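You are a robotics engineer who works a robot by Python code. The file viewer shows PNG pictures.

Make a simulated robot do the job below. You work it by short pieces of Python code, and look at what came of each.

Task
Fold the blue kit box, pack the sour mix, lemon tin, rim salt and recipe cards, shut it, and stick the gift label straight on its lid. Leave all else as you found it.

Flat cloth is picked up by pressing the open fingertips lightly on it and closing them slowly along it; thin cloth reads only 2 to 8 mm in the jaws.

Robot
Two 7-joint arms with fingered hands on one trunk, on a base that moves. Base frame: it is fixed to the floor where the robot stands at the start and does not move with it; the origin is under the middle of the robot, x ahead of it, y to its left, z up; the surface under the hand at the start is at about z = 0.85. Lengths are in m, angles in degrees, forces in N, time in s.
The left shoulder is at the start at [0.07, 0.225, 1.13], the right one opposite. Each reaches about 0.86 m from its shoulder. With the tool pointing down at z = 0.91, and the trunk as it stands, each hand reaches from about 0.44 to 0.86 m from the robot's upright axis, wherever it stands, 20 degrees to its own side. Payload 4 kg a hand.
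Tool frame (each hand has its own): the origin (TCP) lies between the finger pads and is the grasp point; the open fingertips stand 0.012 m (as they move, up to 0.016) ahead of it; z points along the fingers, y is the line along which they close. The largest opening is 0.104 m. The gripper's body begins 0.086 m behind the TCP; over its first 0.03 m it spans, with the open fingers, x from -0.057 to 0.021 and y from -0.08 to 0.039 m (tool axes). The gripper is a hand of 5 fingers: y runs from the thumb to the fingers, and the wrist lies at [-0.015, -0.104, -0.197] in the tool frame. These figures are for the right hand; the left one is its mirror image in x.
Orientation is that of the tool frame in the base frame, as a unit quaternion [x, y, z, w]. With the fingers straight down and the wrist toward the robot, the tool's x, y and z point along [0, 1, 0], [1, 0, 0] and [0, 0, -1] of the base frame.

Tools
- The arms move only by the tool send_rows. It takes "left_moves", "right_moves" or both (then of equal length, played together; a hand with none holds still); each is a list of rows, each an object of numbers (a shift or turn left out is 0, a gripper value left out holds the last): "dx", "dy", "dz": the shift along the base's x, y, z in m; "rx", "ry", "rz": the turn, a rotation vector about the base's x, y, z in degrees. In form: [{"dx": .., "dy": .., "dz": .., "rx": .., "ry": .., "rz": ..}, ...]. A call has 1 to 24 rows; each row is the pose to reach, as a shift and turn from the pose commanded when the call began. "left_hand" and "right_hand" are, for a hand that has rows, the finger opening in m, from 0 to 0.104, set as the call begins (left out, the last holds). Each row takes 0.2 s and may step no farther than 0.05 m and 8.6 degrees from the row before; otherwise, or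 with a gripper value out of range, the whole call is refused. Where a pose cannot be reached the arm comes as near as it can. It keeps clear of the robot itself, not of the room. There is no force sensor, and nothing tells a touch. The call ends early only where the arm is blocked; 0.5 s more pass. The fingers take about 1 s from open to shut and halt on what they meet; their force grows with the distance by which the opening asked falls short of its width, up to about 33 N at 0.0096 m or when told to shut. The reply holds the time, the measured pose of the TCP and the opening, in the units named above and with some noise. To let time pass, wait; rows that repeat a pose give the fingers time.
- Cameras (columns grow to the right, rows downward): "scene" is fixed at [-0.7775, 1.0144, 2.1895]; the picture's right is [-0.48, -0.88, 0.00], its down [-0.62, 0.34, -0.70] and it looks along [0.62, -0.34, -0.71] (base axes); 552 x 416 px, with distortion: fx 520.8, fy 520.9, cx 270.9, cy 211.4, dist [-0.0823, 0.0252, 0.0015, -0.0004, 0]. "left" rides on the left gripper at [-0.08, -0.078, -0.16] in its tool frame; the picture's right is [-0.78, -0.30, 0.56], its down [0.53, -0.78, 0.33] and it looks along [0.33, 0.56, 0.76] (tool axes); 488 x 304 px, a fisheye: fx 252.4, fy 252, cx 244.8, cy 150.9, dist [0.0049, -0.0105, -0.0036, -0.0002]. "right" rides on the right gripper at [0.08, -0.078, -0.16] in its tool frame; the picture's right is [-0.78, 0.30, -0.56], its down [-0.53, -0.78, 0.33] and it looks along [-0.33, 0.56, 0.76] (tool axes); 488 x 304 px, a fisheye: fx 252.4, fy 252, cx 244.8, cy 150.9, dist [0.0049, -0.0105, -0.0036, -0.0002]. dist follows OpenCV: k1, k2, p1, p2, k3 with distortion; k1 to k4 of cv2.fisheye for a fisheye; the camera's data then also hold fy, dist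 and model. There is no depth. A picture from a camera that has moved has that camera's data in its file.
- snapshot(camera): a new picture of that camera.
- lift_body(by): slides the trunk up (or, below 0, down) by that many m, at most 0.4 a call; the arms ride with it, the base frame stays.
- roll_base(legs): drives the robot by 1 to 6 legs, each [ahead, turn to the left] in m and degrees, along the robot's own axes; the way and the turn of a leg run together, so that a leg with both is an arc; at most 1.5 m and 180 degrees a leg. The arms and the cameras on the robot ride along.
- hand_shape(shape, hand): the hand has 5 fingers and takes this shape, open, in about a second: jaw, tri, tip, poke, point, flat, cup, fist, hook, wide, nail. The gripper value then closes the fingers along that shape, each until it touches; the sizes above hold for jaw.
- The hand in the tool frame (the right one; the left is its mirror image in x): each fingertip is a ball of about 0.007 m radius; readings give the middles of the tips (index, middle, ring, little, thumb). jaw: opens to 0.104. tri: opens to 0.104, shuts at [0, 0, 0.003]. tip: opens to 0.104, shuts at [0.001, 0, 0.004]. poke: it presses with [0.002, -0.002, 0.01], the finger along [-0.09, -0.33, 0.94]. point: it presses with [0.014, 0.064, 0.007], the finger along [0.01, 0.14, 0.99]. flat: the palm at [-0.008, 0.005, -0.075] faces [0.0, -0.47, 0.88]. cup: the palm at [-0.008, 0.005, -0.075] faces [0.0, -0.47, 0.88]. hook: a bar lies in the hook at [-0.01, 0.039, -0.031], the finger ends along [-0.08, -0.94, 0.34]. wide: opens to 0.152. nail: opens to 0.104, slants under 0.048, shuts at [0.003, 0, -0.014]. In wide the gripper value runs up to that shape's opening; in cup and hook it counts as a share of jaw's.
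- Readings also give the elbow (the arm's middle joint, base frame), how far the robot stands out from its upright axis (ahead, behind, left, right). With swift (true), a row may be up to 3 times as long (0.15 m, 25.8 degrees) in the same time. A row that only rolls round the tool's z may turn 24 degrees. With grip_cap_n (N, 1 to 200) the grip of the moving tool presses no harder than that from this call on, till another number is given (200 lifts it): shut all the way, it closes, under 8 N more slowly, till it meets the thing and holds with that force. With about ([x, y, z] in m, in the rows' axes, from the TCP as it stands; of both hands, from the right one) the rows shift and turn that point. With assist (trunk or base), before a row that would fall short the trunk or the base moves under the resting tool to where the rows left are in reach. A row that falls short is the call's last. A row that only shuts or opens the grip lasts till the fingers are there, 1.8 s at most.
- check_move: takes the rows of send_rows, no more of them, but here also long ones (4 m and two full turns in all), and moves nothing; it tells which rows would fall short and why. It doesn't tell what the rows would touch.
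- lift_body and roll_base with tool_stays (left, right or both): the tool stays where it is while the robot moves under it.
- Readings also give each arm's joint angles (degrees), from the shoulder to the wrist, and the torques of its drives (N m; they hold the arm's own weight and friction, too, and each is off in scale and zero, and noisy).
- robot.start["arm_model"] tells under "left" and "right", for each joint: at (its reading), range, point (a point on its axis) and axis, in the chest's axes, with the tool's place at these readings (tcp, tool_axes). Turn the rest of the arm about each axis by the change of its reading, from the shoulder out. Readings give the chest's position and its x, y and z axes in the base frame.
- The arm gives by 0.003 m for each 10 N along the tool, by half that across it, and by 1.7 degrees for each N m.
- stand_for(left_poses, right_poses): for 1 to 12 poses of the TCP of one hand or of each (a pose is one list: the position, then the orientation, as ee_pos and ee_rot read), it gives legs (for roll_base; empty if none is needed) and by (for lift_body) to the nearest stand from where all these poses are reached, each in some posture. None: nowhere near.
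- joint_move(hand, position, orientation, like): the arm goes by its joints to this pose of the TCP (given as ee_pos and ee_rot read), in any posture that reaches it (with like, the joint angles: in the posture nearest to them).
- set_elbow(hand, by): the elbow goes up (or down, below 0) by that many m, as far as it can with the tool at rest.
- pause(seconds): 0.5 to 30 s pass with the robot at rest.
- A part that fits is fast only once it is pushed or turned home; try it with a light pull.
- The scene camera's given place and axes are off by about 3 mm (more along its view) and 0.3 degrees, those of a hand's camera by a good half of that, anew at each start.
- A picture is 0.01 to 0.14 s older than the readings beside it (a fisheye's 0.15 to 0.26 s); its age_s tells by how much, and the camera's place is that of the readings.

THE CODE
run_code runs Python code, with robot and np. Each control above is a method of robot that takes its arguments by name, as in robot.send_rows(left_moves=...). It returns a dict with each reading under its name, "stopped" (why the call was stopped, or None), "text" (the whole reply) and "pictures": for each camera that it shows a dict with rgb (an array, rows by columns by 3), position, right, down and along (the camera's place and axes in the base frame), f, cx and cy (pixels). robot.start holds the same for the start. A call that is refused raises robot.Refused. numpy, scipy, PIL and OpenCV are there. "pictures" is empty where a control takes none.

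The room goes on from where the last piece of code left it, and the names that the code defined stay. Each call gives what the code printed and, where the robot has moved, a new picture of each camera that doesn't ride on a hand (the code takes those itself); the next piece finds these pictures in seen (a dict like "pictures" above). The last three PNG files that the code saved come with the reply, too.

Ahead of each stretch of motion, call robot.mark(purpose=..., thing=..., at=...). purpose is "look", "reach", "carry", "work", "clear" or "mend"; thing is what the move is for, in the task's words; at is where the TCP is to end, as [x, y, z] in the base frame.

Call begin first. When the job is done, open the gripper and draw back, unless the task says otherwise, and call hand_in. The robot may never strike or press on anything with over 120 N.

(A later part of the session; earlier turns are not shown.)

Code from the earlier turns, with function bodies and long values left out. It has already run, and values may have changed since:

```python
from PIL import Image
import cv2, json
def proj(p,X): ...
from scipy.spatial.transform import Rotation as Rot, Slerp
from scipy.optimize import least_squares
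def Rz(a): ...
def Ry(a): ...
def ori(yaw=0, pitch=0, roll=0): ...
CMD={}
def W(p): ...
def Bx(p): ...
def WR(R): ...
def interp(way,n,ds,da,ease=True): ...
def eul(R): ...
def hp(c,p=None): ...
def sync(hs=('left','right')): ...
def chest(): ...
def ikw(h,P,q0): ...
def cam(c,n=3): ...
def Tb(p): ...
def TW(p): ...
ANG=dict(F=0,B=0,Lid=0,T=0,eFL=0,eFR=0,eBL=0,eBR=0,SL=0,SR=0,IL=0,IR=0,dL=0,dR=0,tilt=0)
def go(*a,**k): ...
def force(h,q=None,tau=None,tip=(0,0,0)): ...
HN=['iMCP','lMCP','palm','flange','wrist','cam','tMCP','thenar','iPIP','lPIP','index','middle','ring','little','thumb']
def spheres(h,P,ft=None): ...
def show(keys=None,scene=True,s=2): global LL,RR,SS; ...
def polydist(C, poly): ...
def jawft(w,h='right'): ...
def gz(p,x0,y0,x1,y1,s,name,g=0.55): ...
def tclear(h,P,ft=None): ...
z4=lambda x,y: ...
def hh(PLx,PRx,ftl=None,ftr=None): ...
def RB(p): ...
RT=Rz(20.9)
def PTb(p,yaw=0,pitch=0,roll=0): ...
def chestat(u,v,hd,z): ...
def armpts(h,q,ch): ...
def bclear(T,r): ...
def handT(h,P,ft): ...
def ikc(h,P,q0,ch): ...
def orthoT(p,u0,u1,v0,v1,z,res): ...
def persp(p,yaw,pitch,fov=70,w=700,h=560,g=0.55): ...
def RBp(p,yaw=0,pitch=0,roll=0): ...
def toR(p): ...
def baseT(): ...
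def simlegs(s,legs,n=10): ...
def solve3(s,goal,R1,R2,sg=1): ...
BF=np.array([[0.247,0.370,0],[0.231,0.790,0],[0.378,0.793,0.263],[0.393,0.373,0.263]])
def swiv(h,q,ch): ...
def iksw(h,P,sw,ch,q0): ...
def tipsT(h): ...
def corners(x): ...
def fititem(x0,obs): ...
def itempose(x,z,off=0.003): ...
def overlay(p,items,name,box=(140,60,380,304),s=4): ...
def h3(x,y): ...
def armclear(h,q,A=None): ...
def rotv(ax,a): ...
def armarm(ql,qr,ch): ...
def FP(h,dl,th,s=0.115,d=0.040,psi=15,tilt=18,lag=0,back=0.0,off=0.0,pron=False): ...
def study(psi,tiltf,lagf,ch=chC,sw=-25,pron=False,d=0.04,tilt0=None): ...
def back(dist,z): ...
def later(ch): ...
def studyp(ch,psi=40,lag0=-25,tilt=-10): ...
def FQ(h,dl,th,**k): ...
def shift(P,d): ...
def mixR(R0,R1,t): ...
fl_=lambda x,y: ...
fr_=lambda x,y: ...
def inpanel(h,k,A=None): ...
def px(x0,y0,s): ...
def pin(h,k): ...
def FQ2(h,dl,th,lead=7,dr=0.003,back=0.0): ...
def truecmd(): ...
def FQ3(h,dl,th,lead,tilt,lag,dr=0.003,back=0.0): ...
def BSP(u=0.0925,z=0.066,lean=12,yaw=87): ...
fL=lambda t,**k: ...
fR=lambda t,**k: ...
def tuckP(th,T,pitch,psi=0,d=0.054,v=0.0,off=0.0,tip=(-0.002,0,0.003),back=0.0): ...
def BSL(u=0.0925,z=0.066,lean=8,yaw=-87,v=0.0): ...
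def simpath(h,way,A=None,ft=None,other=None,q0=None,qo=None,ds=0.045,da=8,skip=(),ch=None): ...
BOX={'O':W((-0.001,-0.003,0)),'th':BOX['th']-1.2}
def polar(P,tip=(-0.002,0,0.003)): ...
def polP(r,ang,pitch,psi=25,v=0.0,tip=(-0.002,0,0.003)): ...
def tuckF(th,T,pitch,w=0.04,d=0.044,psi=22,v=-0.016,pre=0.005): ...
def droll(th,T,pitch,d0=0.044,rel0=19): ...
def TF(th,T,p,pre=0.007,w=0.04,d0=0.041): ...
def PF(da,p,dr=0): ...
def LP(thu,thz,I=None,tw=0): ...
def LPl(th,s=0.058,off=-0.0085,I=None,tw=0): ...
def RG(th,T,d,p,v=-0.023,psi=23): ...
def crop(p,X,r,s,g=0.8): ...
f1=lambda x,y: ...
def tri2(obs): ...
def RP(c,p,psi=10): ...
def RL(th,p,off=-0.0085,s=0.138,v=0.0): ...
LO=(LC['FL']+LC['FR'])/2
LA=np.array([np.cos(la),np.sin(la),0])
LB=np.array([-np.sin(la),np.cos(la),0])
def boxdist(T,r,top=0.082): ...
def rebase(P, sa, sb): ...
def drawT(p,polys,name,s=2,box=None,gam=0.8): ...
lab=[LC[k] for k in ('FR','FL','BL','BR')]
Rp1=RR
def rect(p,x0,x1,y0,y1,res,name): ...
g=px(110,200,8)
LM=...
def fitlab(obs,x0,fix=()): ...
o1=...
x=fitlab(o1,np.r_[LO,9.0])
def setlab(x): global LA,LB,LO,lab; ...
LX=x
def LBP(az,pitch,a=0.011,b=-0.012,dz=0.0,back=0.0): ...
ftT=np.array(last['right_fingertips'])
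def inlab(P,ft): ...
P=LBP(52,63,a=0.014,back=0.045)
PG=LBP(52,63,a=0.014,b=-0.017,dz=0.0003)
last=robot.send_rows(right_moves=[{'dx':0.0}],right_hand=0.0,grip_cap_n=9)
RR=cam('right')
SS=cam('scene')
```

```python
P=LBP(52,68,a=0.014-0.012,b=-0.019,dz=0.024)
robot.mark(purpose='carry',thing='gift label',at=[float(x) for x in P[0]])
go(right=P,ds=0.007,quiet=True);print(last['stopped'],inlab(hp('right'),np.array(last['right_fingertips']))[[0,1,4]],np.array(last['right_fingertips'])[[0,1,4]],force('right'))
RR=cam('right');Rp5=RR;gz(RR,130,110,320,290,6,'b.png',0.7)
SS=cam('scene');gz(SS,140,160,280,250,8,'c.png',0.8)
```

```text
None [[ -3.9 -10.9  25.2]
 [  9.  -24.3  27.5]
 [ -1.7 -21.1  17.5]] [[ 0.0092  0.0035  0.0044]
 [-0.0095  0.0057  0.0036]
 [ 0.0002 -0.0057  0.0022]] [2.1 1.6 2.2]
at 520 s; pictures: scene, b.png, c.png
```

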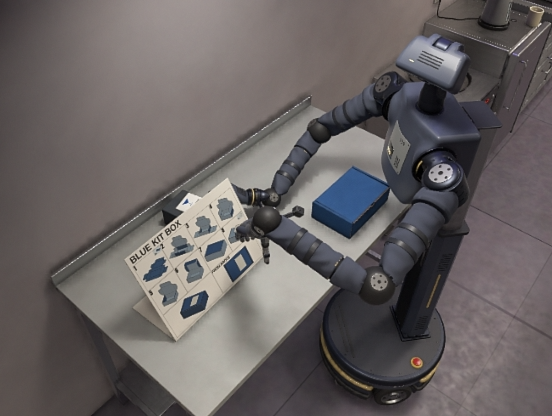

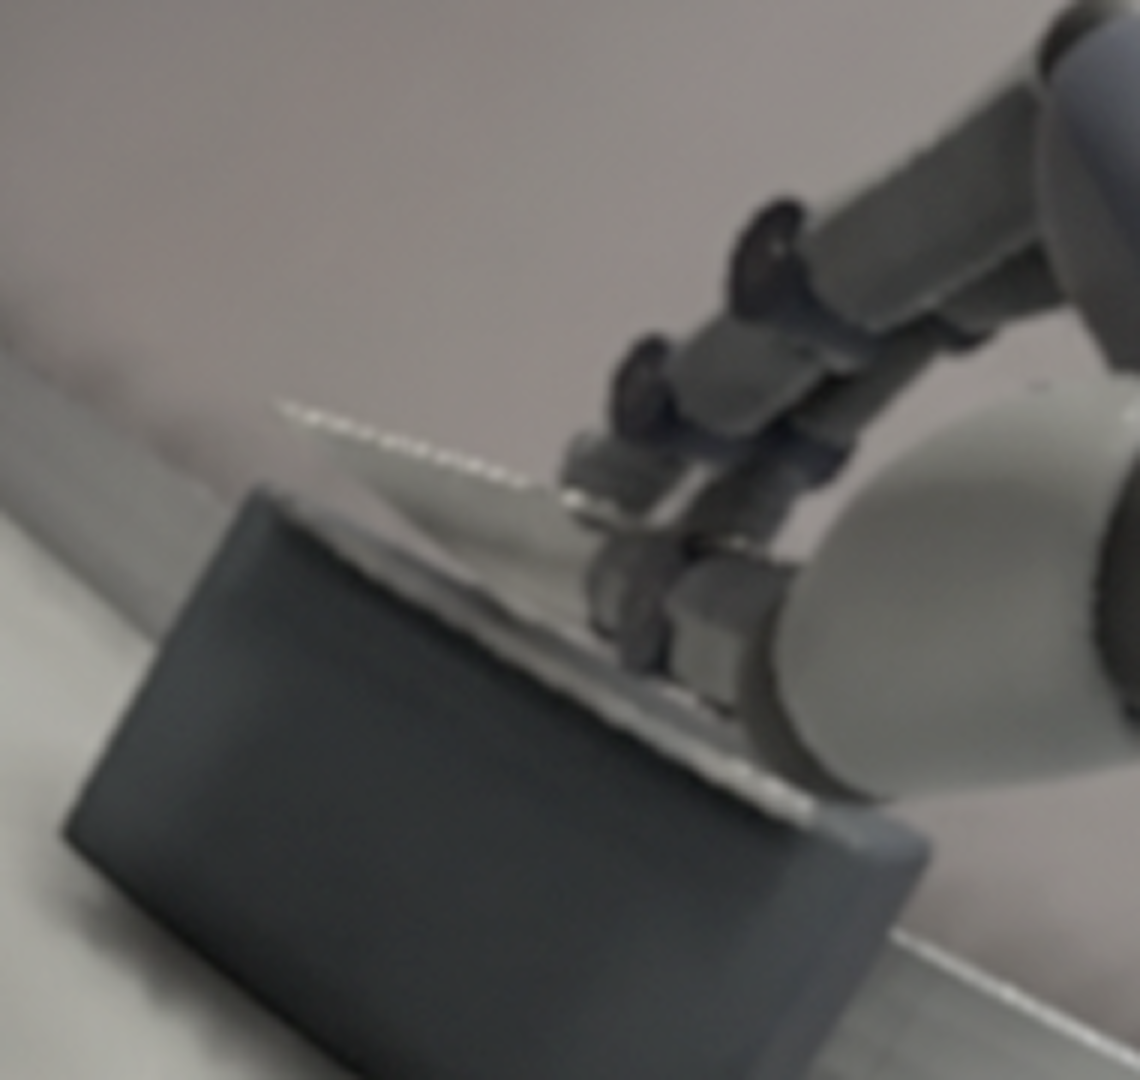

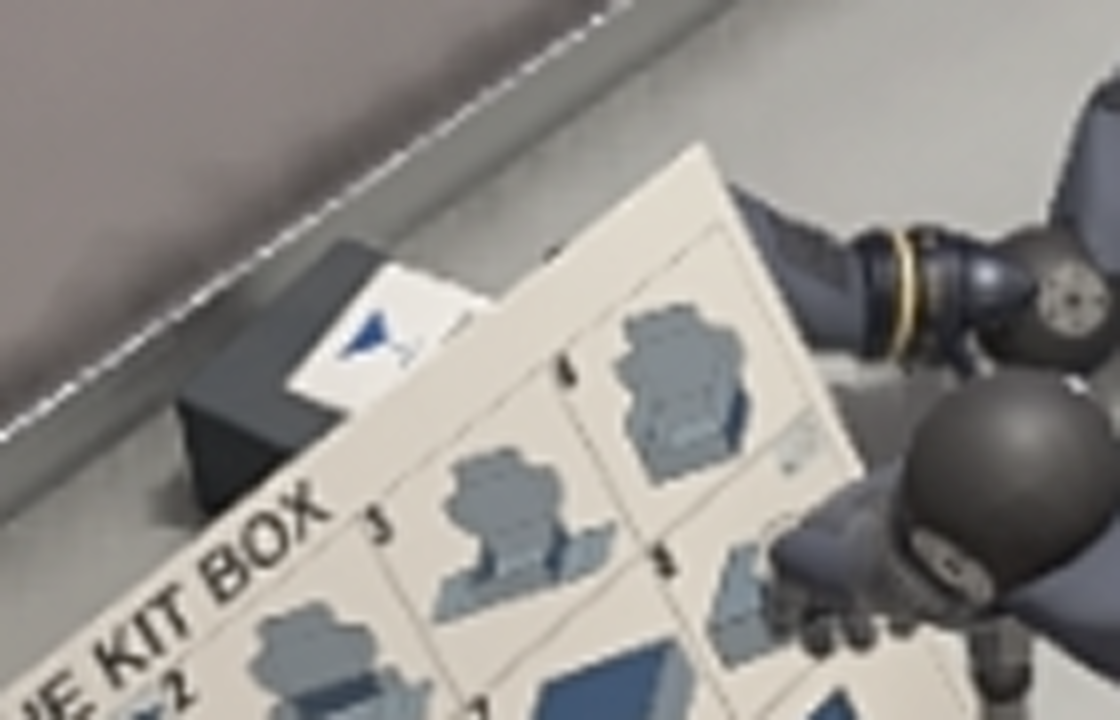

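```python
P1=LBP(52,73,a=-0.008,b=-0.035,dz=0.07);P2=LBP(52,78,a=-0.022,b=-0.085,dz=0.15)
for P in (P1,P2):
    q,e,_=ikw('right',P,last['right_joint angles']);T,r,el=armpts('right',q,chest());Th,rh=handT('right',P,None);print(q.round(),boxdist(T,r),boxdist(Th,rh),bclear(Th,rh),tclear('right',P))
robot.mark(purpose='carry',thing='gift label',at=[float(x) for x in P2[0]])
go(right=[P1,P2],ds=0.018,quiet=True);print(last['stopped'],'reach' in last['text'],np.array(last['right_fingertips'])[[0,1,4]])
RR=cam('right');Rp6=RR;gz(RR,130,110,320,290,6,'b.png',0.7)
SS=cam('scene');Sp6=SS;gz(SS,150,140,290,250,8,'c.png',0.8)
LL=cam('left');gz(LL,0,0,488,304,2,'a.png',0.8)
```

```text
[ 40.  31. -74.  80. -79. -59. 128.] 78 83 52 ('wrist', 55)
[ 39.  42. -71.  99. -76. -61. 120.] 92 90 82 ('wrist', 116)
None False [[ 0.0092  0.0035  0.0044]
 [-0.0095  0.0057  0.0036]
 [ 0.0002 -0.0057  0.0022]]
at 523 s; pictures: scene, b.png, c.png, a.png
```

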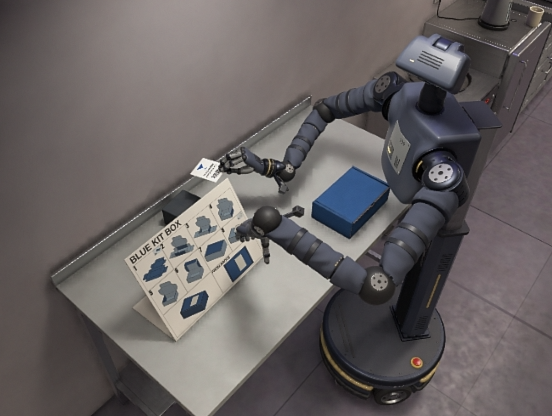

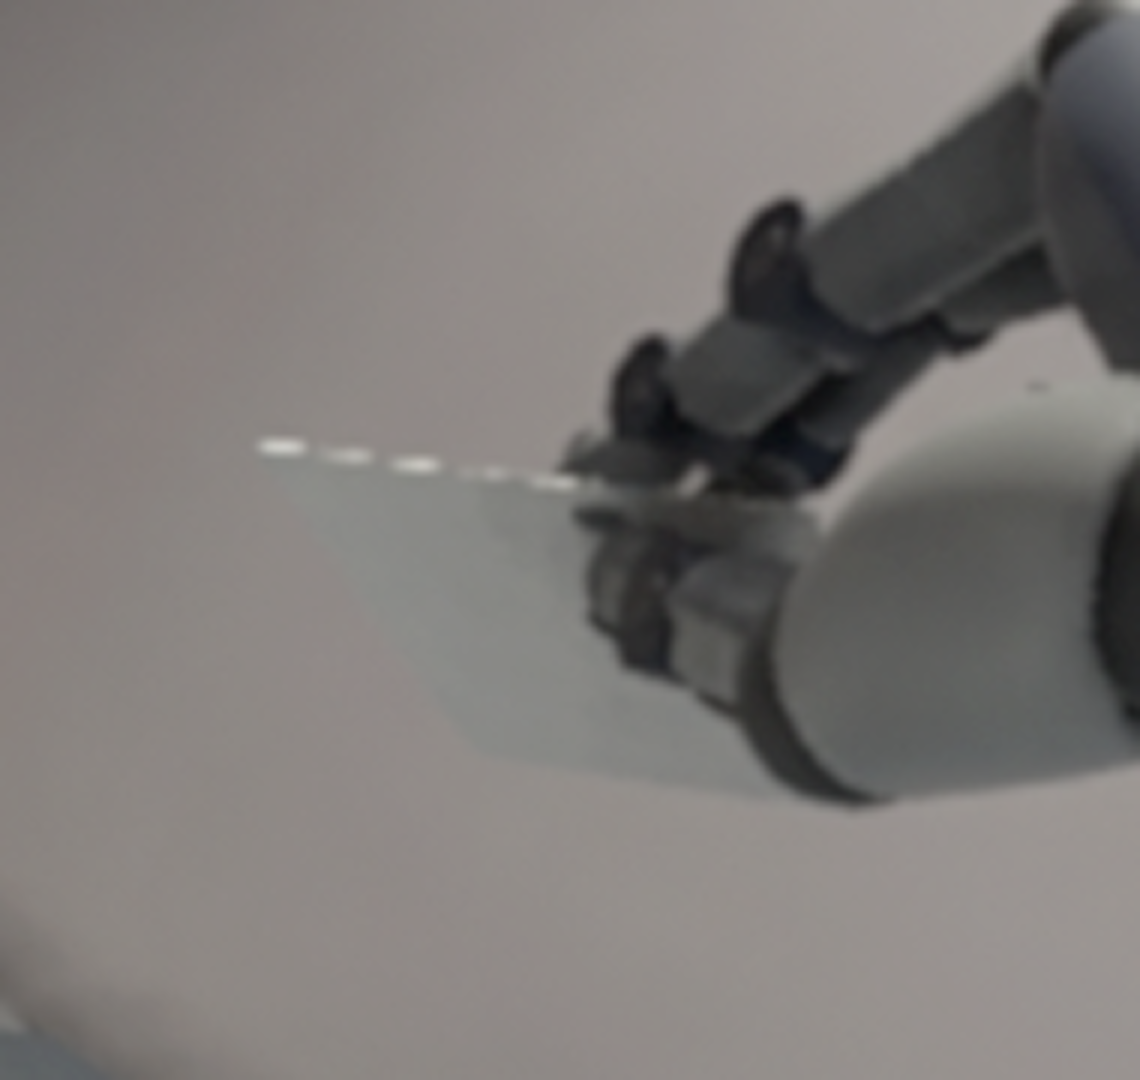

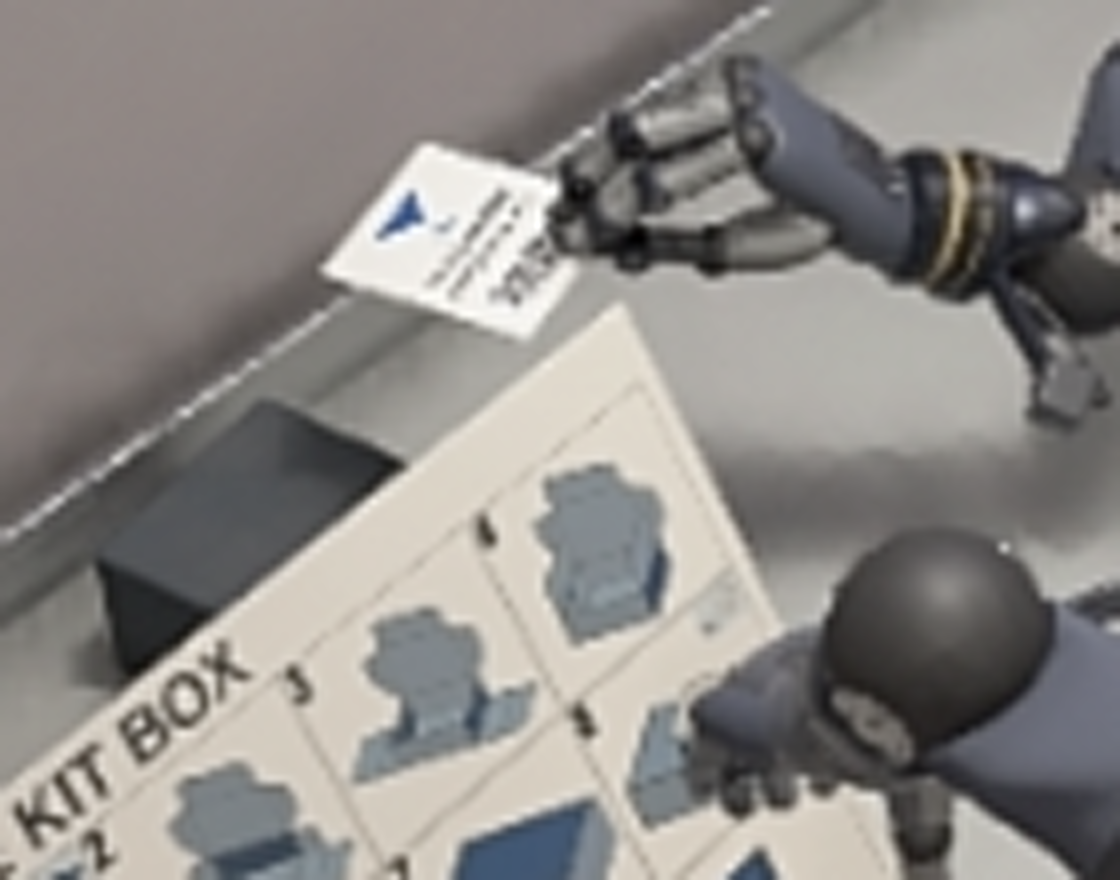

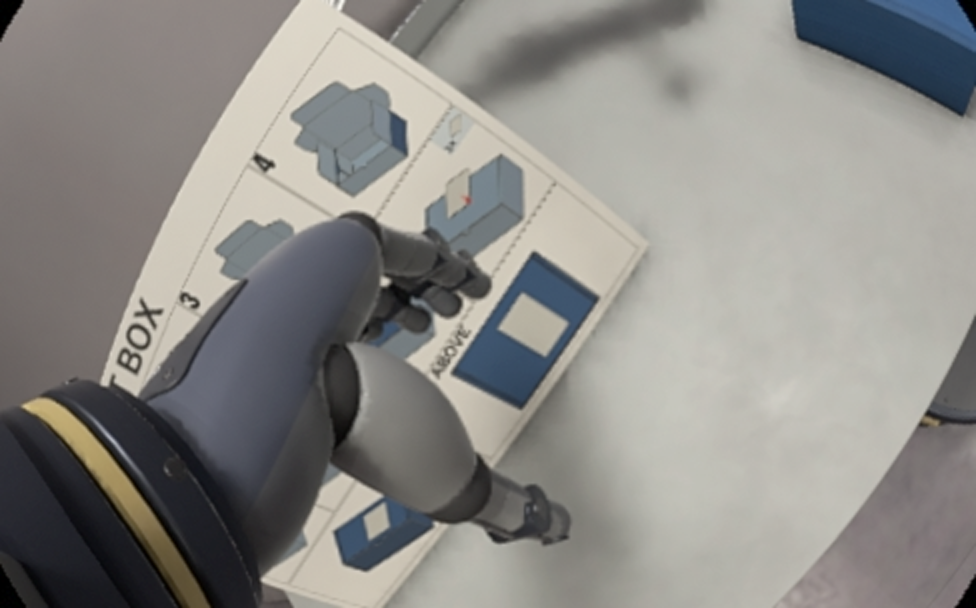

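```python
LW,LLn=0.079,0.1153
def labpt(x,a,b):
    # x: position(3), rotvec(3) of the label frame in the tool frame, bend (rad over the length, + = far end droops)
    k=x[6]/LLn;k=k if abs(k)>1e-6 else 1e-6
    return x[:3]+Rot.from_rotvec(x[3:6]).as_matrix()@np.array([np.sin(k*a)/k,b,-(1-np.cos(k*a))/k])
CN={'FR':(0,-LW/2),'FL':(0,LW/2),'BL':(LLn,LW/2),'BR':(LLn,-LW/2)}
def fitheld(obs,x0,wk=2.0):
    def rs(x):
        out=[]
        for p,uv,k,H in obs:
            if isinstance(k,tuple):
                A,B=np.array(CN[k[0]]),np.array(CN[k[1]]);X=np.array([H[0]+H[1]@labpt(x,*(A+(B-A)*t)) for t in np.linspace(0,1,30)]);U=proj(p,X)
                j=min(np.argmin(np.linalg.norm(U-uv,axis=1)),28);d=U[j+1]-U[j];d/=np.linalg.norm(d);e=U[j]-uv;out.append([e[0]*d[1]-e[1]*d[0]])
            else: out.append(proj(p,H[0]+H[1]@labpt(x,*CN[k]))[0]-uv)
        Rl=Rot.from_rotvec(x[3:6]).as_matrix();out.append([((np.array([0,-0.0005,0.003])-x[:3])@Rl)[2]*700,x[6]*wk])
        return np.concatenate(out)
    s=least_squares(rs,x0,x_scale=[.001]*3+[.02]*4);x=s.x;Rl=Rot.from_rotvec(x[3:6]).as_matrix()
    print('pinch in label',((np.array([0,-0.0005,0.003])-x[:3])@Rl*1000).round(1),'bend %.1f'%np.degrees(x[6]),'res',s.fun.round(1));return x
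H6=hp('right');Rl0=PG[1].T@RT@Rz(LX[3]);x0=np.r_[PG[1].T@(TW(LO)-PG[0]),Rot.from_matrix(rotv((1,0,0),25)@Rl0).as_rotvec(),0.05]
r_=px(130,110,6);s_=px(150,140,8)
oh=[(Rp6,r_(256,444),'FL',H6),(Rp6,r_(482,753),'BL',H6),(Rp6,r_(560,483),('FL','FR'),H6),(Rp6,r_(810,503),('FL','FR'),H6),(Rp6,r_(790,801),('BL','BR'),H6),(Rp6,r_(375,600),('FL','BL'),H6),
(Sp6,s_(526,342),'FL',H6),(Sp6,s_(318,272),'BL',H6),(Sp6,s_(425,140),'BR',H6),(Sp6,s_(550,178),('BR','FR'),H6),(Sp6,s_(575,272),('FL','FR'),H6)]
XH=fitheld(oh,x0)
Rl=Rot.from_rotvec(XH[3:6]).as_matrix();print(Rl.round(2))
for k in CN: print(k,(Tb(H6[0]+H6[1]@labpt(XH,*CN[k]))*1000).round(1),(labpt(XH,*CN[k])*1000).round(1))
```

```text
pinch in label [ 13.2 -15.1   0.8] bend 7.1 res [-0.3 -0.1 -0.2  0.3  0.5 -0.3  0.1  0.  -0.2 -0.4 -0.2 -0.2 -0.2 -0.6  0.9  0.   0.6  0.2]
[[-0.7   0.7   0.1 ]
 [ 0.04 -0.11  0.99]
 [ 0.71  0.7   0.05]]
FR [461.5 299.1 231.3] [ -7.9   0.9 -23.6]
FL [450.4 374.7 211.3] [47.6 -7.7 31.9]
BL [563.4 386.1 191.7] [-34.1 -10.6 113.1]
BR [574.5 310.5 211.7] [-89.6  -2.   57.6]
at 523 s; pictures: none, as the robot has not moved
```

```python
ZL=0.0803
def place(phi,far=(0.059,-0.020,ZL),yaw=0.0,XH_=None):
    # tool pose that puts the middle of the (free) far edge at `far`; near end raised by phi
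    x=XH if XH_ is None else XH_;Rl=Rot.from_rotvec(x[3:6]).as_matrix();R=WR(Rz(yaw)@Ry(phi))@Rl.T
    return (W(far)-R@labpt(x,LLn,0),R)
ANG.update(Lid=91.5,T=90)
ftH=np.array(last['right_fingertips'])
def hclear(h,P,ft):
    Th,rh=handT(h,P,ft);return sorted((boxdist(Th[i:i+1],rh[i:i+1],0.081),HN[i]) for i in range(len(rh)))[:3]
for phi in (15,20,25,30):
    P=place(phi);print(phi,(Bx(P[0])*1000).round(1),eul(P[1]),hclear('right',P,ftH),tclear('right',P,ftH))
def LPress(a,dz=0.0,yaw=-75,pitch=-8,w=0.05,v=-0.020):
    ft=jawft(w,'left');R=WR(ori(yaw,pitch,0));return (W((-0.056+a,v,ZL+0.007+dz))-R@ft[:2].mean(0),R)
Pp=place(22);Pl=LPress(0.097);print(hh(Pl,Pp,jawft(0.05,'left'),ftH))
b1=baseT()
for leg in [(-0.28,-40),(-0.28,-30),(-0.31,-35),(-0.26,-25),(-0.30,-25)]:
    s=simlegs(b1,[leg],30)[-1];ch=chestat(s[0],s[1],s[2],1.287);res=[]
    for sw in (-60,-30):
        q,e=iksw('right',Pp,sw,ch,np.array([30,20,-90,100,-70,-70,100.]));res.append((q.round().astype(int),round(e*1000)))
    ql,e,_=ikc('left',Pl,last['left_joint angles'],ch);print(leg,s.round(3),res,'L',ql.round().astype(int),round(e*1000),armarm(ql,q,ch))
```

```text
15 [-39.2 -37.2 115.2] [42.9 82.  16.4] [(-5, 'tMCP'), (7, 'flange'), (7, 'palm')] ('wrist', 9)
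20 [-35.8 -37.2 123.6] [41.7 78.1 19.7] [(-1, 'tMCP'), (9, 'flange'), (13, 'thenar')] ('wrist', 28)
25 [-31.6 -37.2 131.7] [40.2 74.  23. ] [(11, 'tMCP'), (15, 'flange'), (22, 'thenar')] ('wrist', 47)
30 [-26.8 -37.2 139.4] [38.5 69.8 26.2] [(23, 'flange'), (23, 'tMCP'), (33, 'thenar')] ('wrist', 66)
(47, 'iPIP', 'middle')
(-0.28, -40) [-0.319 -0.171  7.9  ] [(array([  11,   18,  -67,   95, -109,  -49,  144]), 0), (array([ 34,  21, -96,  95, -87, -72, 140]), 0)] L [  56   35  -62   89 -100   72  140] 0 319
(-0.28, -30) [-0.309 -0.193 17.9  ] [(array([   8,   22,  -66,   99, -105,  -57,  138]), 0), (array([ 32,  25, -96,  99, -85, -80, 135]), 0)] L [ 59  24 -65  80 -99  75 134] 0 312
(-0.31, -35) [-0.34  -0.197 12.9  ] [(array([  12,   17,  -64,   93, -107,  -50,  142]), 0), (array([ 34,  21, -93,  93, -86, -73, 140]), 0)] L [ 59  27 -63  77 -98  74 132] 0 310
(-0.26, -25) [-0.287 -0.192 22.9  ] [(array([   6,   25,  -67,  103, -104,  -64,  134]), 0), (array([ 31,  28, -99, 103, -85, -88, 132]), 0)] L [ 60  19 -67  80 -99  75 134] 0 311
(-0.3, -25) [-0.32  -0.215 22.9  ] [(array([   8,   22,  -63,   98, -104,  -59,  136]), 0), (array([ 31,  26, -93,  98, -84, -82, 134]), 0)] L [ 62  16 -66  70 -97  76 126] 0 301
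at 523 s; pictures: none, as the robot has not moved
```

```python
qr=np.array(last['right_joint angles']);ql=np.array(last['left_joint angles']);cz=chest()[0][2];LEGB=(-0.28,-40);mn=999
for s in simlegs(b1,[LEGB],10):
    ch=chestat(s[0],s[1],s[2],cz);o=[]
    for h,q in (('right',qr),('left',ql)):
        T,r,el=armpts(h,q,ch);Th,rh=handT(h,rebase(CMD[h],b1,s),None);o+=[boxdist(T,r),boxdist(Th,rh),bclear(T,r),bclear(Th,rh)]
    H=rebase(CMD['right'],b1,s);Lc=np.array([Tb(H[0]+H[1]@labpt(XH,*CN[k])) for k in CN]);o+=[bclear(Lc,np.zeros(4)),round(1000*(0.64-Lc[:,0].max()))];mn=min(mn,min(o))
    print(s.round(2),o)
if mn>20:
    robot.mark(purpose='carry',thing='gift label',at=[float(x) for x in rebase(CMD['right'],b1,s)[0]])
    last=robot.roll_base(legs=[list(LEGB)]);sync();print(last['stopped'],baseT())
    show(['Lid','F','SL','SR','B'])
```

```text
[-0.08 -0.04 47.9 ] [87, 90, 189, 82, 384, 331, 271, 93, 75, 65]
[-0.1  -0.06 43.9 ] [81, 84, 239, 123, 379, 292, 255, 80, 99, 61]
[-0.12 -0.08 39.9 ] [72, 76, 288, 172, 373, 252, 241, 70, 142, 62]
[-0.14 -0.1  35.9 ] [62, 66, 337, 225, 362, 213, 230, 62, 192, 63]
[-0.16 -0.11 31.9 ] [51, 54, 385, 279, 342, 176, 221, 73, 245, 68]
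[-0.19 -0.13 27.9 ] [40, 43, 433, 333, 322, 141, 215, 107, 298, 78]
[-0.21 -0.14 23.9 ] [38, 38, 480, 387, 303, 113, 216, 145, 352, 92]
[-0.24 -0.15 19.9 ] [58, 54, 525, 440, 287, 96, 225, 186, 405, 111]
[-0.26 -0.16 15.9 ] [88, 69, 570, 484, 272, 94, 242, 217, 458, 134]
[-0.29 -0.17 11.9 ] [120, 76, 614, 527, 259, 93, 264, 250, 511, 161]
[-0.32 -0.17  7.9 ] [153, 94, 656, 569, 248, 92, 291, 283, 562, 193]
None [-0.3217 -0.1691  8.1   ]
at 526 s; pictures: scene, L.png, R.png, S.png
```

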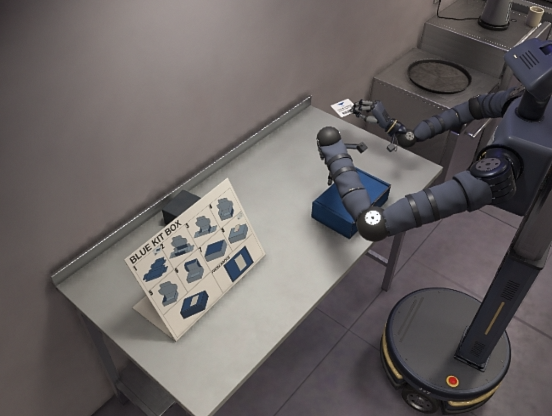

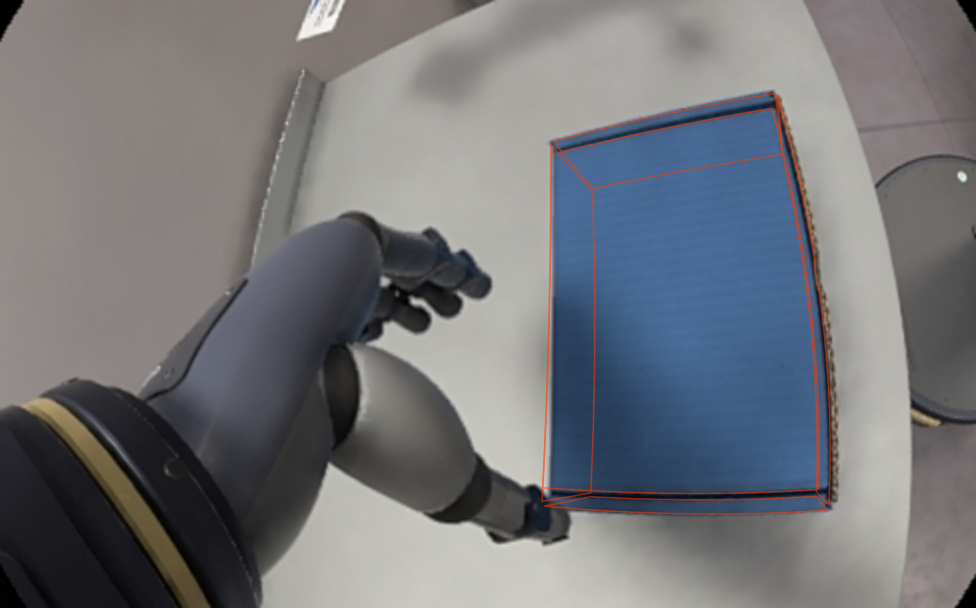

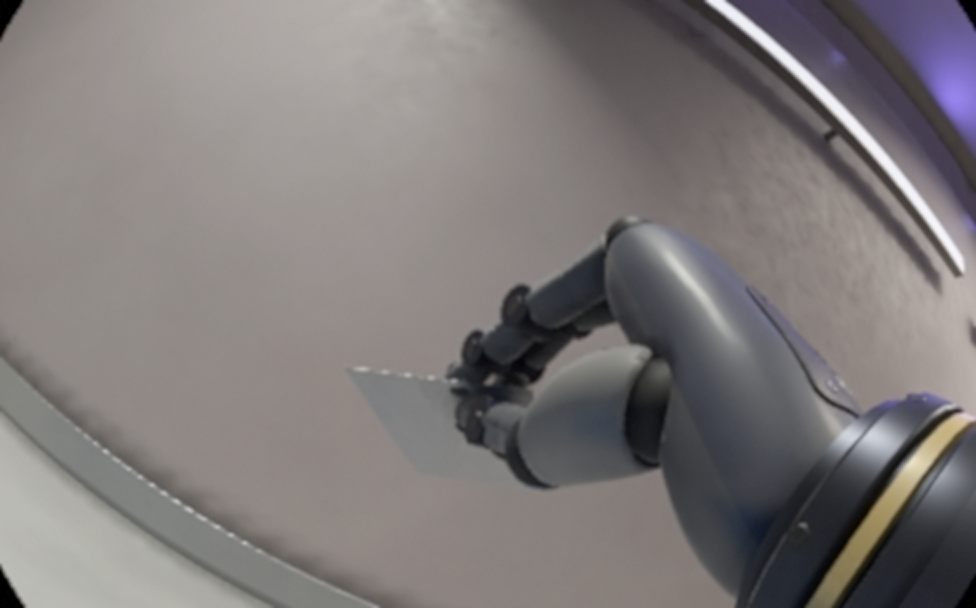

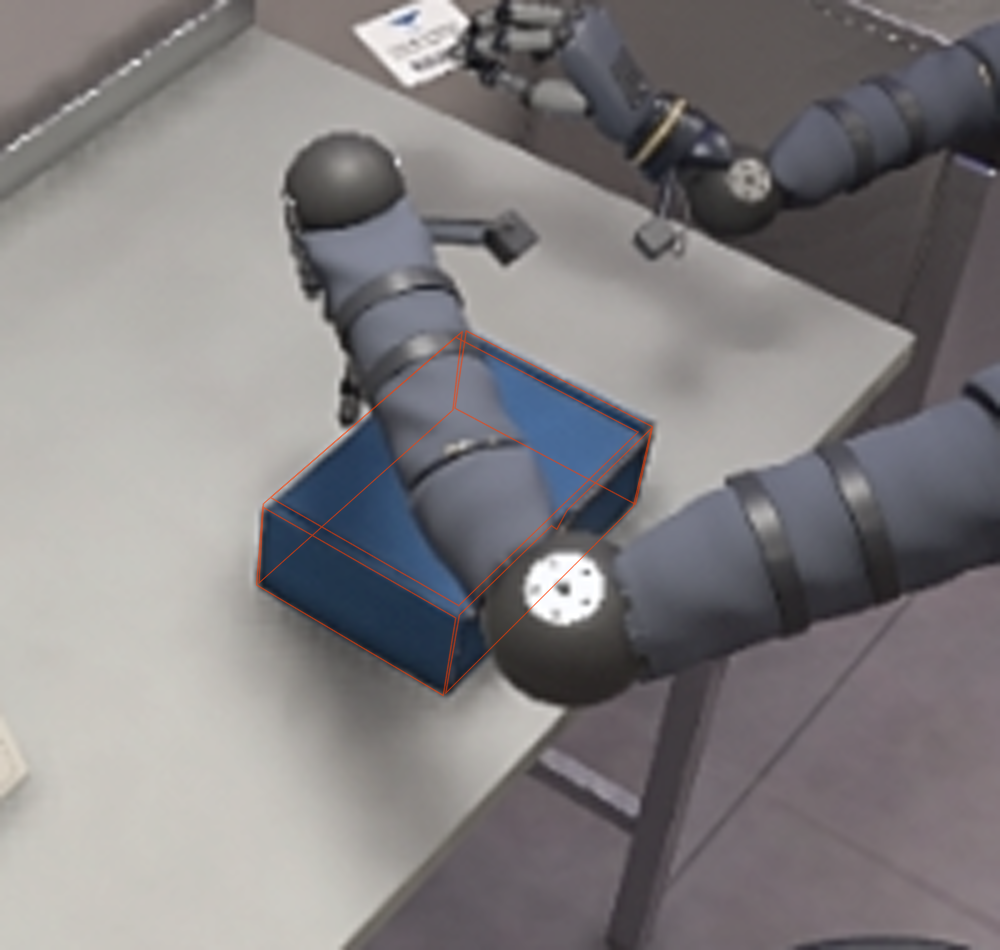

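```python
def orthoB(p,z,name,u0=-0.11,u1=0.11,v0=-0.15,v1=0.15,res=0.00025,gam=0.8,rects=()):
    us=np.arange(u1,u0,-res);vs=np.arange(v1,v0,-res);VV,UU=np.meshgrid(vs,us);X=np.stack([UU,VV,np.full_like(UU,z)],-1).reshape(-1,3)
    Xw=BOX['O']+X@Rz(BOX['th']).T;uv=proj(p,Xw).reshape(UU.shape+(2,)).astype(np.float32)
    raw=cv2.remap(p['rgb'].astype(np.float32),uv[...,0],uv[...,1],cv2.INTER_CUBIC);im=np.clip(255*(np.clip(raw,0,255)/255.)**gam,0,255).astype(np.uint8);im=np.ascontiguousarray(im)
    for (a0,a1,b0_,b1_) in rects: cv2.rectangle(im,(int((v1-b1_)/res),int((u1-a1)/res)),(int((v1-b0_)/res),int((u1-a0)/res)),(255,60,0),1)
    if name: Image.fromarray(im).save(name)
    return raw,us,vs
L7=cam('left',5);raw,us,vs=orthoB(L7,0.080,'a.png',rects=[(-0.0835,0.0845,-0.1267,0.1267)])
def edges(raw,us,vs,mask):
    # outline of a mask: straight-line fits of its four sides -> centre, size, turn
    out={}
    cols=np.where(mask.sum(0)>0.5*mask.sum(0).max())[0];rows=np.where(mask.sum(1)>0.5*mask.sum(1).max())[0]
    cc=cols[int(len(cols)*.1):int(len(cols)*.9)];rr=rows[int(len(rows)*.1):int(len(rows)*.9)]
    for k,f,idx,ax,ot in (('far',lambda c:us[np.argmax(mask[:,c])],cc,vs,1),('near',lambda c:us[::-1][np.argmax(mask[::-1,c])],cc,vs,1),('left',lambda r:vs[np.argmax(mask[r])],rr,us,-1),('right',lambda r:vs[::-1][np.argmax(mask[r,::-1])],rr,us,-1)):
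        y=np.array([f(i) for i in idx]);x=ax[idx];w=np.ones(len(x),bool)
        for it in range(4): c=np.polyfit(x[w],y[w],1);e=y-np.polyval(c,x);w=np.abs(e)<max(2*np.median(np.abs(e))*1.5,0.0003)
        out[k]=(round(1000*np.polyval(c,x.mean()),1),round(-ot*np.degrees(np.arctan(c[0])),2))
    return out
m=(raw[...,2]-raw[...,0])>0.22*raw[...,2];m=cv2.morphologyEx(m.astype(np.uint8),cv2.MORPH_OPEN,np.ones((9,9)))>0
print(edges(raw,us,vs,m))
```

```text
{'far': (np.float64(79.3), np.float64(0.96)), 'near': (np.float64(-81.2), np.float64(0.75)), 'left': (np.float64(126.2), np.float64(0.12)), 'right': (np.float64(-125.4), np.float64(0.67))}
at 526 s; pictures: a.png
```

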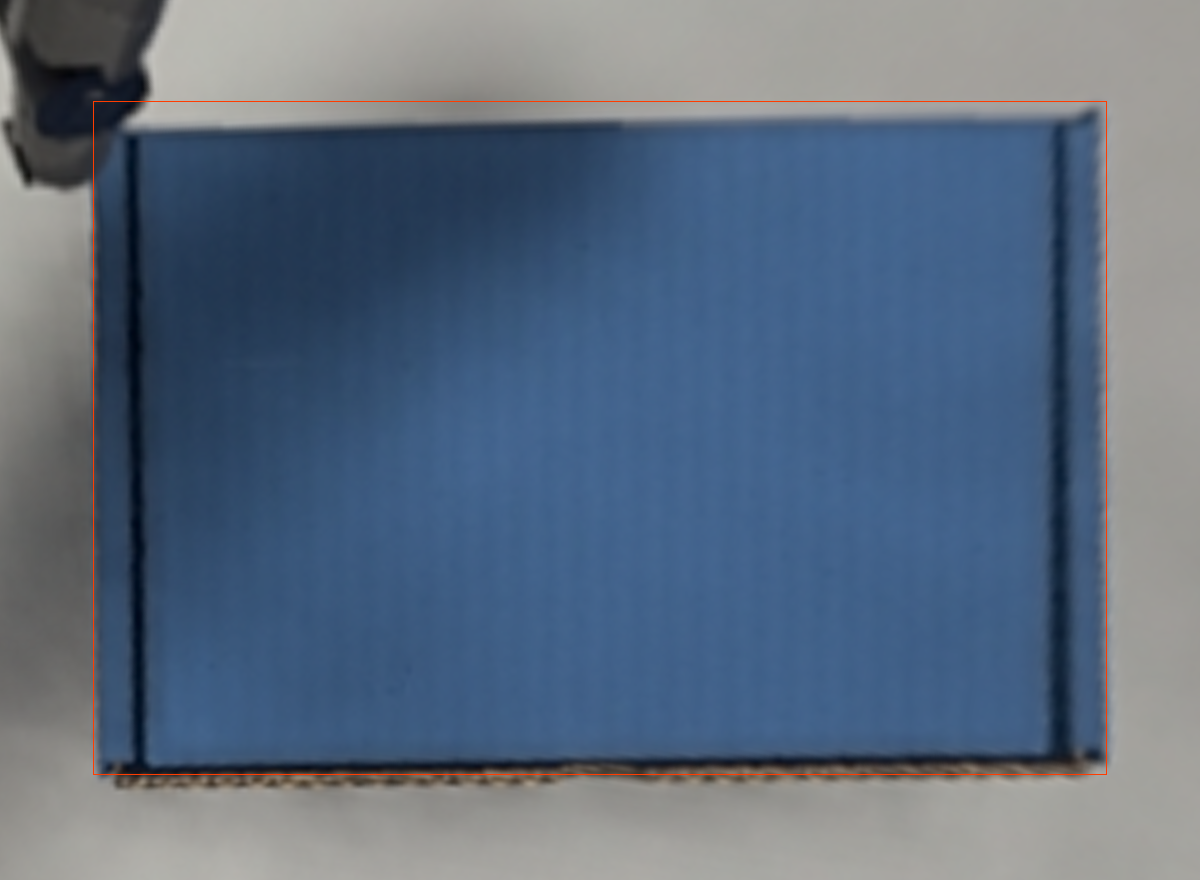

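```python
BOX={'O':W((-0.0028,0.0004,0)),'th':BOX['th']+0.7};ANG.update(B=90,Lid=90.3,F=90)
FAR=np.array([0.058,-0.020,ZL])
Ph=place(25,FAR+[0,0,0.012]);Pm=(W((0.02,-0.17,0.185)),mixR(CMD['right'][1],Ph[1],0.65));Pn=(W((-0.025,-0.07,0.158)),Ph[1])
way=[CMD['right'],Pm,Pn,Ph];q=np.array(last['right_joint angles'])
for P in interp(way,12,0.04,7):
    q,e,_=ikw('right',P,q);T,r,el=armpts('right',q,chest());Lc=np.array([Bx(P[0]+P[1]@labpt(XH,*CN[k])) for k in CN]);Cl,rl=spheres('left',CMD['left'])
    print((Bx(P[0])*1000).round(),q.round().astype(int),round(e*1000),hclear('right',P,ftH)[0],tclear('right',P,ftH),boxdist(T,r),hh(CMD['left'],P)[0],'label z',round(Lc[:,2].min()*1000),'to left',round(1000*(polydist(Cl,Lc)-rl).min()))
```

```text
[ 158. -238.  220.] [ 37  43 -71 102 -77 -62 121] 0 (92, 'cam') ('wrist', 111) 145 208 label z 183 to left 211
[ 137. -228.  214.] [ 35  43 -72 105 -77 -62 122] 0 (90, 'cam') ('wrist', 108) 141 217 label z 176 to left 192
[ 114. -216.  209.] [ 33  44 -73 107 -78 -63 123] 0 (89, 'cam') ('wrist', 105) 136 205 label z 168 to left 172
[  89. -204.  202.] [ 32  44 -75 110 -80 -63 125] 0 (91, 'cam') ('wrist', 100) 133 190 label z 159 to left 154
[  62. -191.  196.] [ 30  44 -76 112 -81 -63 127] 0 (100, 'cam') ('wrist', 95) 132 177 label z 150 to left 140
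[  33. -177.  188.] [ 28  43 -78 114 -83 -64 129] 0 (95, 'tMCP') ('wrist', 90) 134 168 label z 141 to left 133
[  13. -155.  181.] [ 27  41 -80 114 -85 -63 131] 0 (77, 'tMCP') ('wrist', 84) 128 155 label z 132 to left 117
[   1. -127.  173.] [ 27  38 -81 112 -86 -63 132] 0 (58, 'tMCP') ('wrist', 79) 114 136 label z 123 to left 94
[ -11. -102.  167.] [ 27  34 -82 110 -87 -62 134] 0 (45, 'tMCP') ('wrist', 74) 103 121 label z 116 to left 77
[-21. -79. 160.] [ 27  31 -84 108 -87 -61 135] 0 (38, 'tMCP') ('wrist', 69) 94 111 label z 109 to left 68
[-28. -57. 152.] [ 26  27 -84 105 -88 -62 136] 0 (30, 'tMCP') ('wrist', 64) 86 105 label z 101 to left 69
[-33. -37. 144.] [ 26  24 -85 102 -89 -62 136] 0 (22, 'tMCP') ('wrist', 58) 80 100 label z 92 to left 77
at 526 s; pictures: none, as the robot has not moved
```

```python
robot.mark(purpose='carry',thing='gift label',at=[float(x) for x in Ph[0]])
go(right=[Pm,Pn,Ph],ds=0.032,da=6)
H8=hp('right');L8=cam('left',5);R8=cam('right',3);S8=cam('scene',3)
def heldpoly(H,x): return [Tb(H[0]+H[1]@labpt(x,a,b)) for a,b in [(0,-LW/2),(0,LW/2),(LLn/2,LW/2),(LLn,LW/2),(LLn,-LW/2),(LLn/2,-LW/2)]]
tgt=[Tb(W((u,v,ZL))) for u,v in [(0.058,-0.0595),(0.058,0.0195),(-0.0573,0.0195),(-0.0573,-0.0595)]]
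drawT(L8,[heldpoly(H8,XH),tgt],'L.png',5,(250,30,460,230));drawT(R8,[heldpoly(H8,XH),tgt],'R.png',5,(120,130,330,304));drawT(S8,[heldpoly(H8,XH),tgt],'S.png',8,(300,140,420,250))
```

```text
left box [ 52.9  66.1 190.8] ypr [-63.3  -4.7   0.1] err [-0.2 -0.4  0.3] 0.0deg w 0.0907 jaw q [ 62  42 -56  92 -95  76 150] elb [-233.  299.  328.]
right box [-33.9 -38.3 143.7] ypr [40.5 74.1 22.8] err [-1.3 -1.1  0. ] 0.4deg w 0.0 tri q [ 25  24 -84 101 -90 -62 136] elb [-226. -479.  159.]
at 529 s; pictures: scene, L.png, R.png, S.png
```

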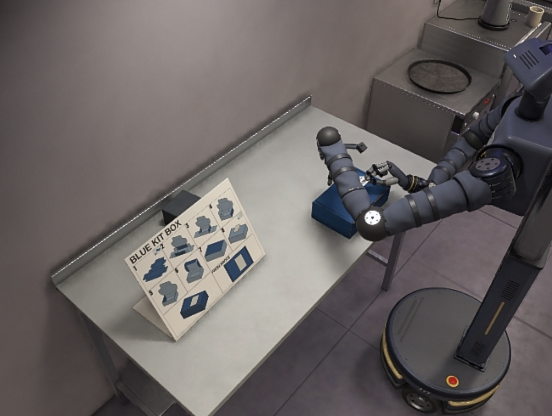

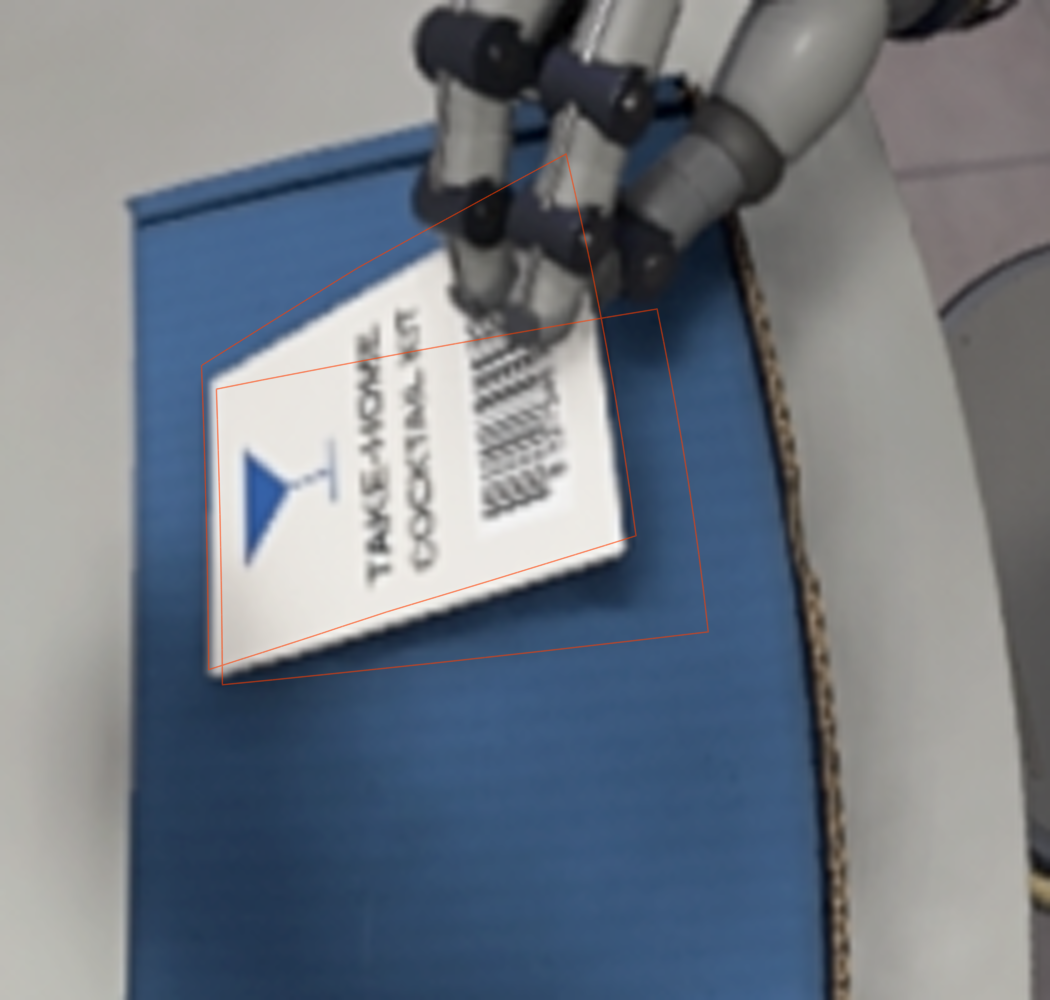

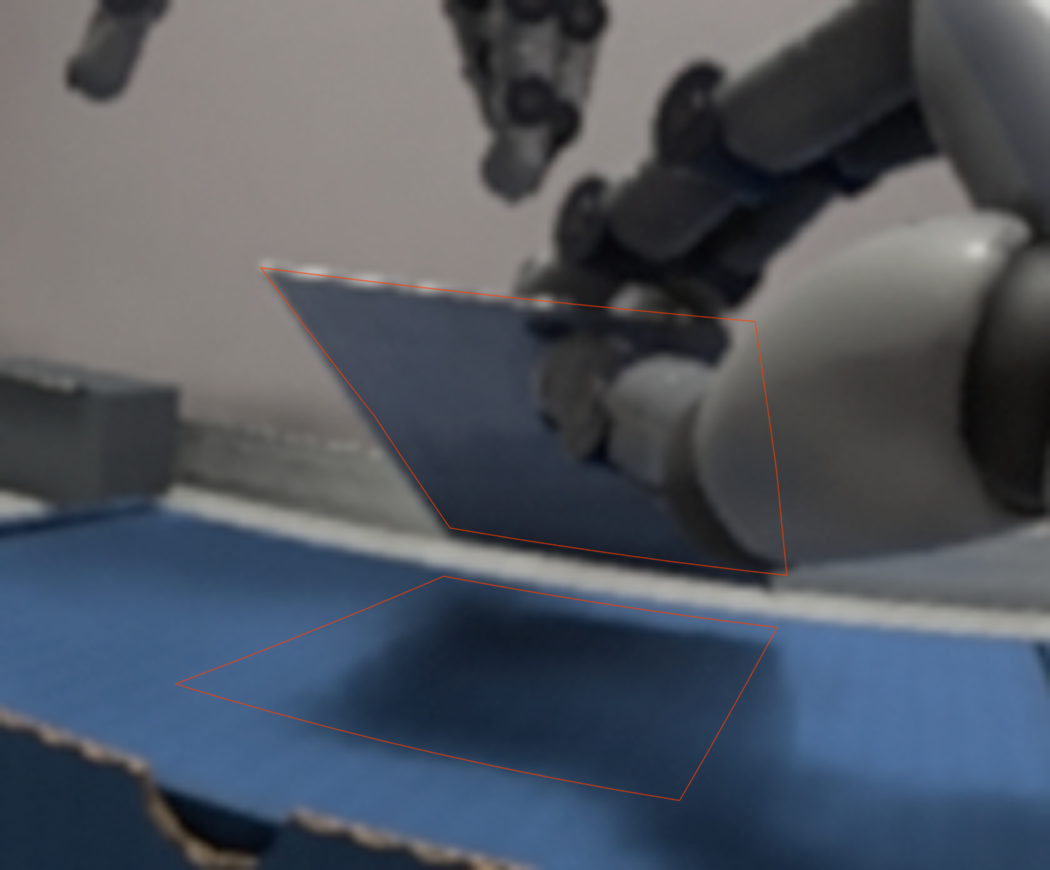

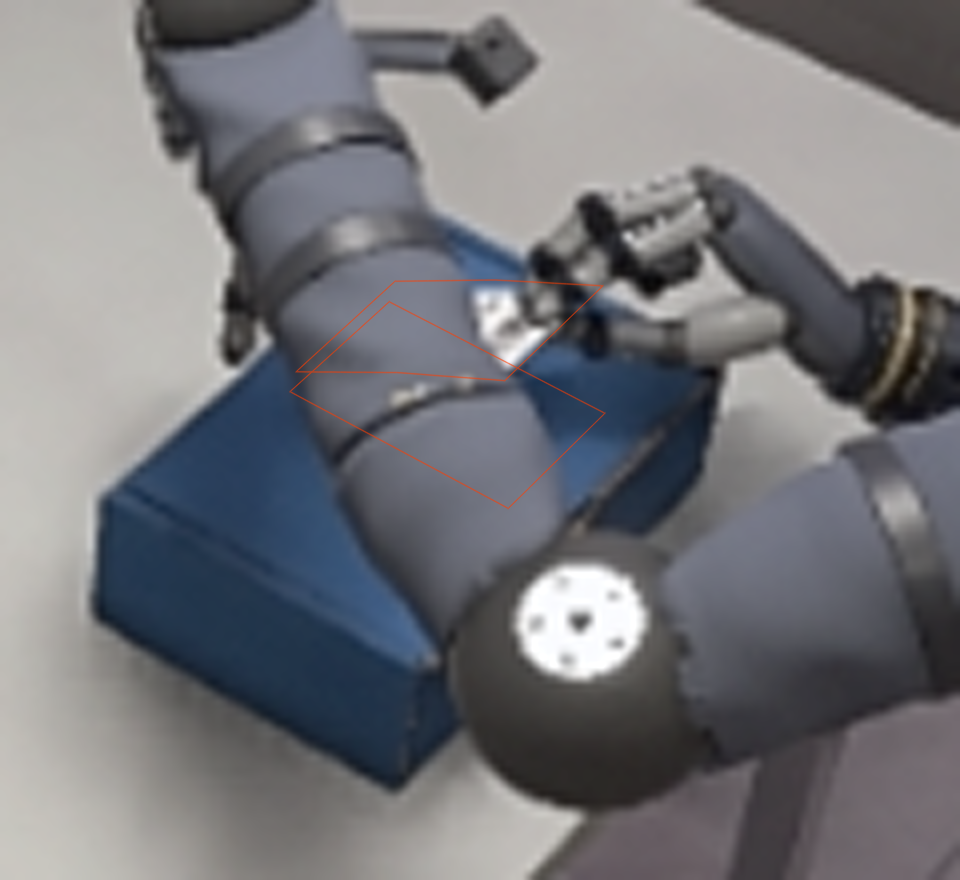

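```python
l_=px(250,30,5);r_=px(120,130,5)
oh=[(L8,l_(206,380),'BR',H8),(L8,l_(207,683),'BL',H8),(L8,l_(628,552),'FL',H8),(L8,l_(440,249),('BR','FR'),H8),(L8,l_(596,330),('FL','FR'),H8),(L8,l_(410,620),('FL','BL'),H8),
(R8,r_(260,265),'FL',H8),(R8,r_(446,533),'BL',H8),(R8,r_(776,589),'BR',H8),(R8,r_(700,318),('FL','FR'),H8),(R8,r_(362,410),('FL','BL'),H8)]
XH2=fitheld(oh,XH)
for k in CN: print(k,(Bx(H8[0]+H8[1]@labpt(XH2,*CN[k]))*1000).round(1))
Rw=Rz(BOX['th']).T@H8[1]@Rot.from_rotvec(XH2[3:6]).as_matrix();print(Rw.round(3),np.degrees(np.arctan2(-Rw[0,1],Rw[1,1])),np.degrees(np.arcsin(Rw[2,1])))
Pt=place(25,FAR,XH_=XH2);print((Bx(Pt[0])*1000).round(1),np.degrees(Rot.from_matrix(Pt[1]@CMD['right'][1].T).as_rotvec()@Rz(BOX['th'])).round(1))
raw,us,vs=orthoB(L8,0.080,'a.png',rects=[(-0.082,0.082,-0.1257,0.1257)])
```

```text
pinch in label [ 11.7 -17.7   1.4] bend 1.2 res [ 0.2 -0.5 -0.1 -0.6 -0.9 -0.3  1.7  0.4 -0.4 -1.2 -0.7 -0.8 -0.1 -0.2 -0.1 -0.6 -1.   1.   0. ]
FR [-43.4 -57.9 146.6]
FL [-42.4  21.1 148. ]
BL [57.7 20.8 90.8]
BR [ 56.7 -58.2  89.4]
[[ 0.873  0.013  0.487]
 [-0.003  1.    -0.022]
 [-0.487  0.018  0.873]] -0.7325150582807934 1.018358672254456
[-36.6 -39.9 127.5] [-1.2 -4.4  0.9]
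at 529 s; pictures: a.png
```

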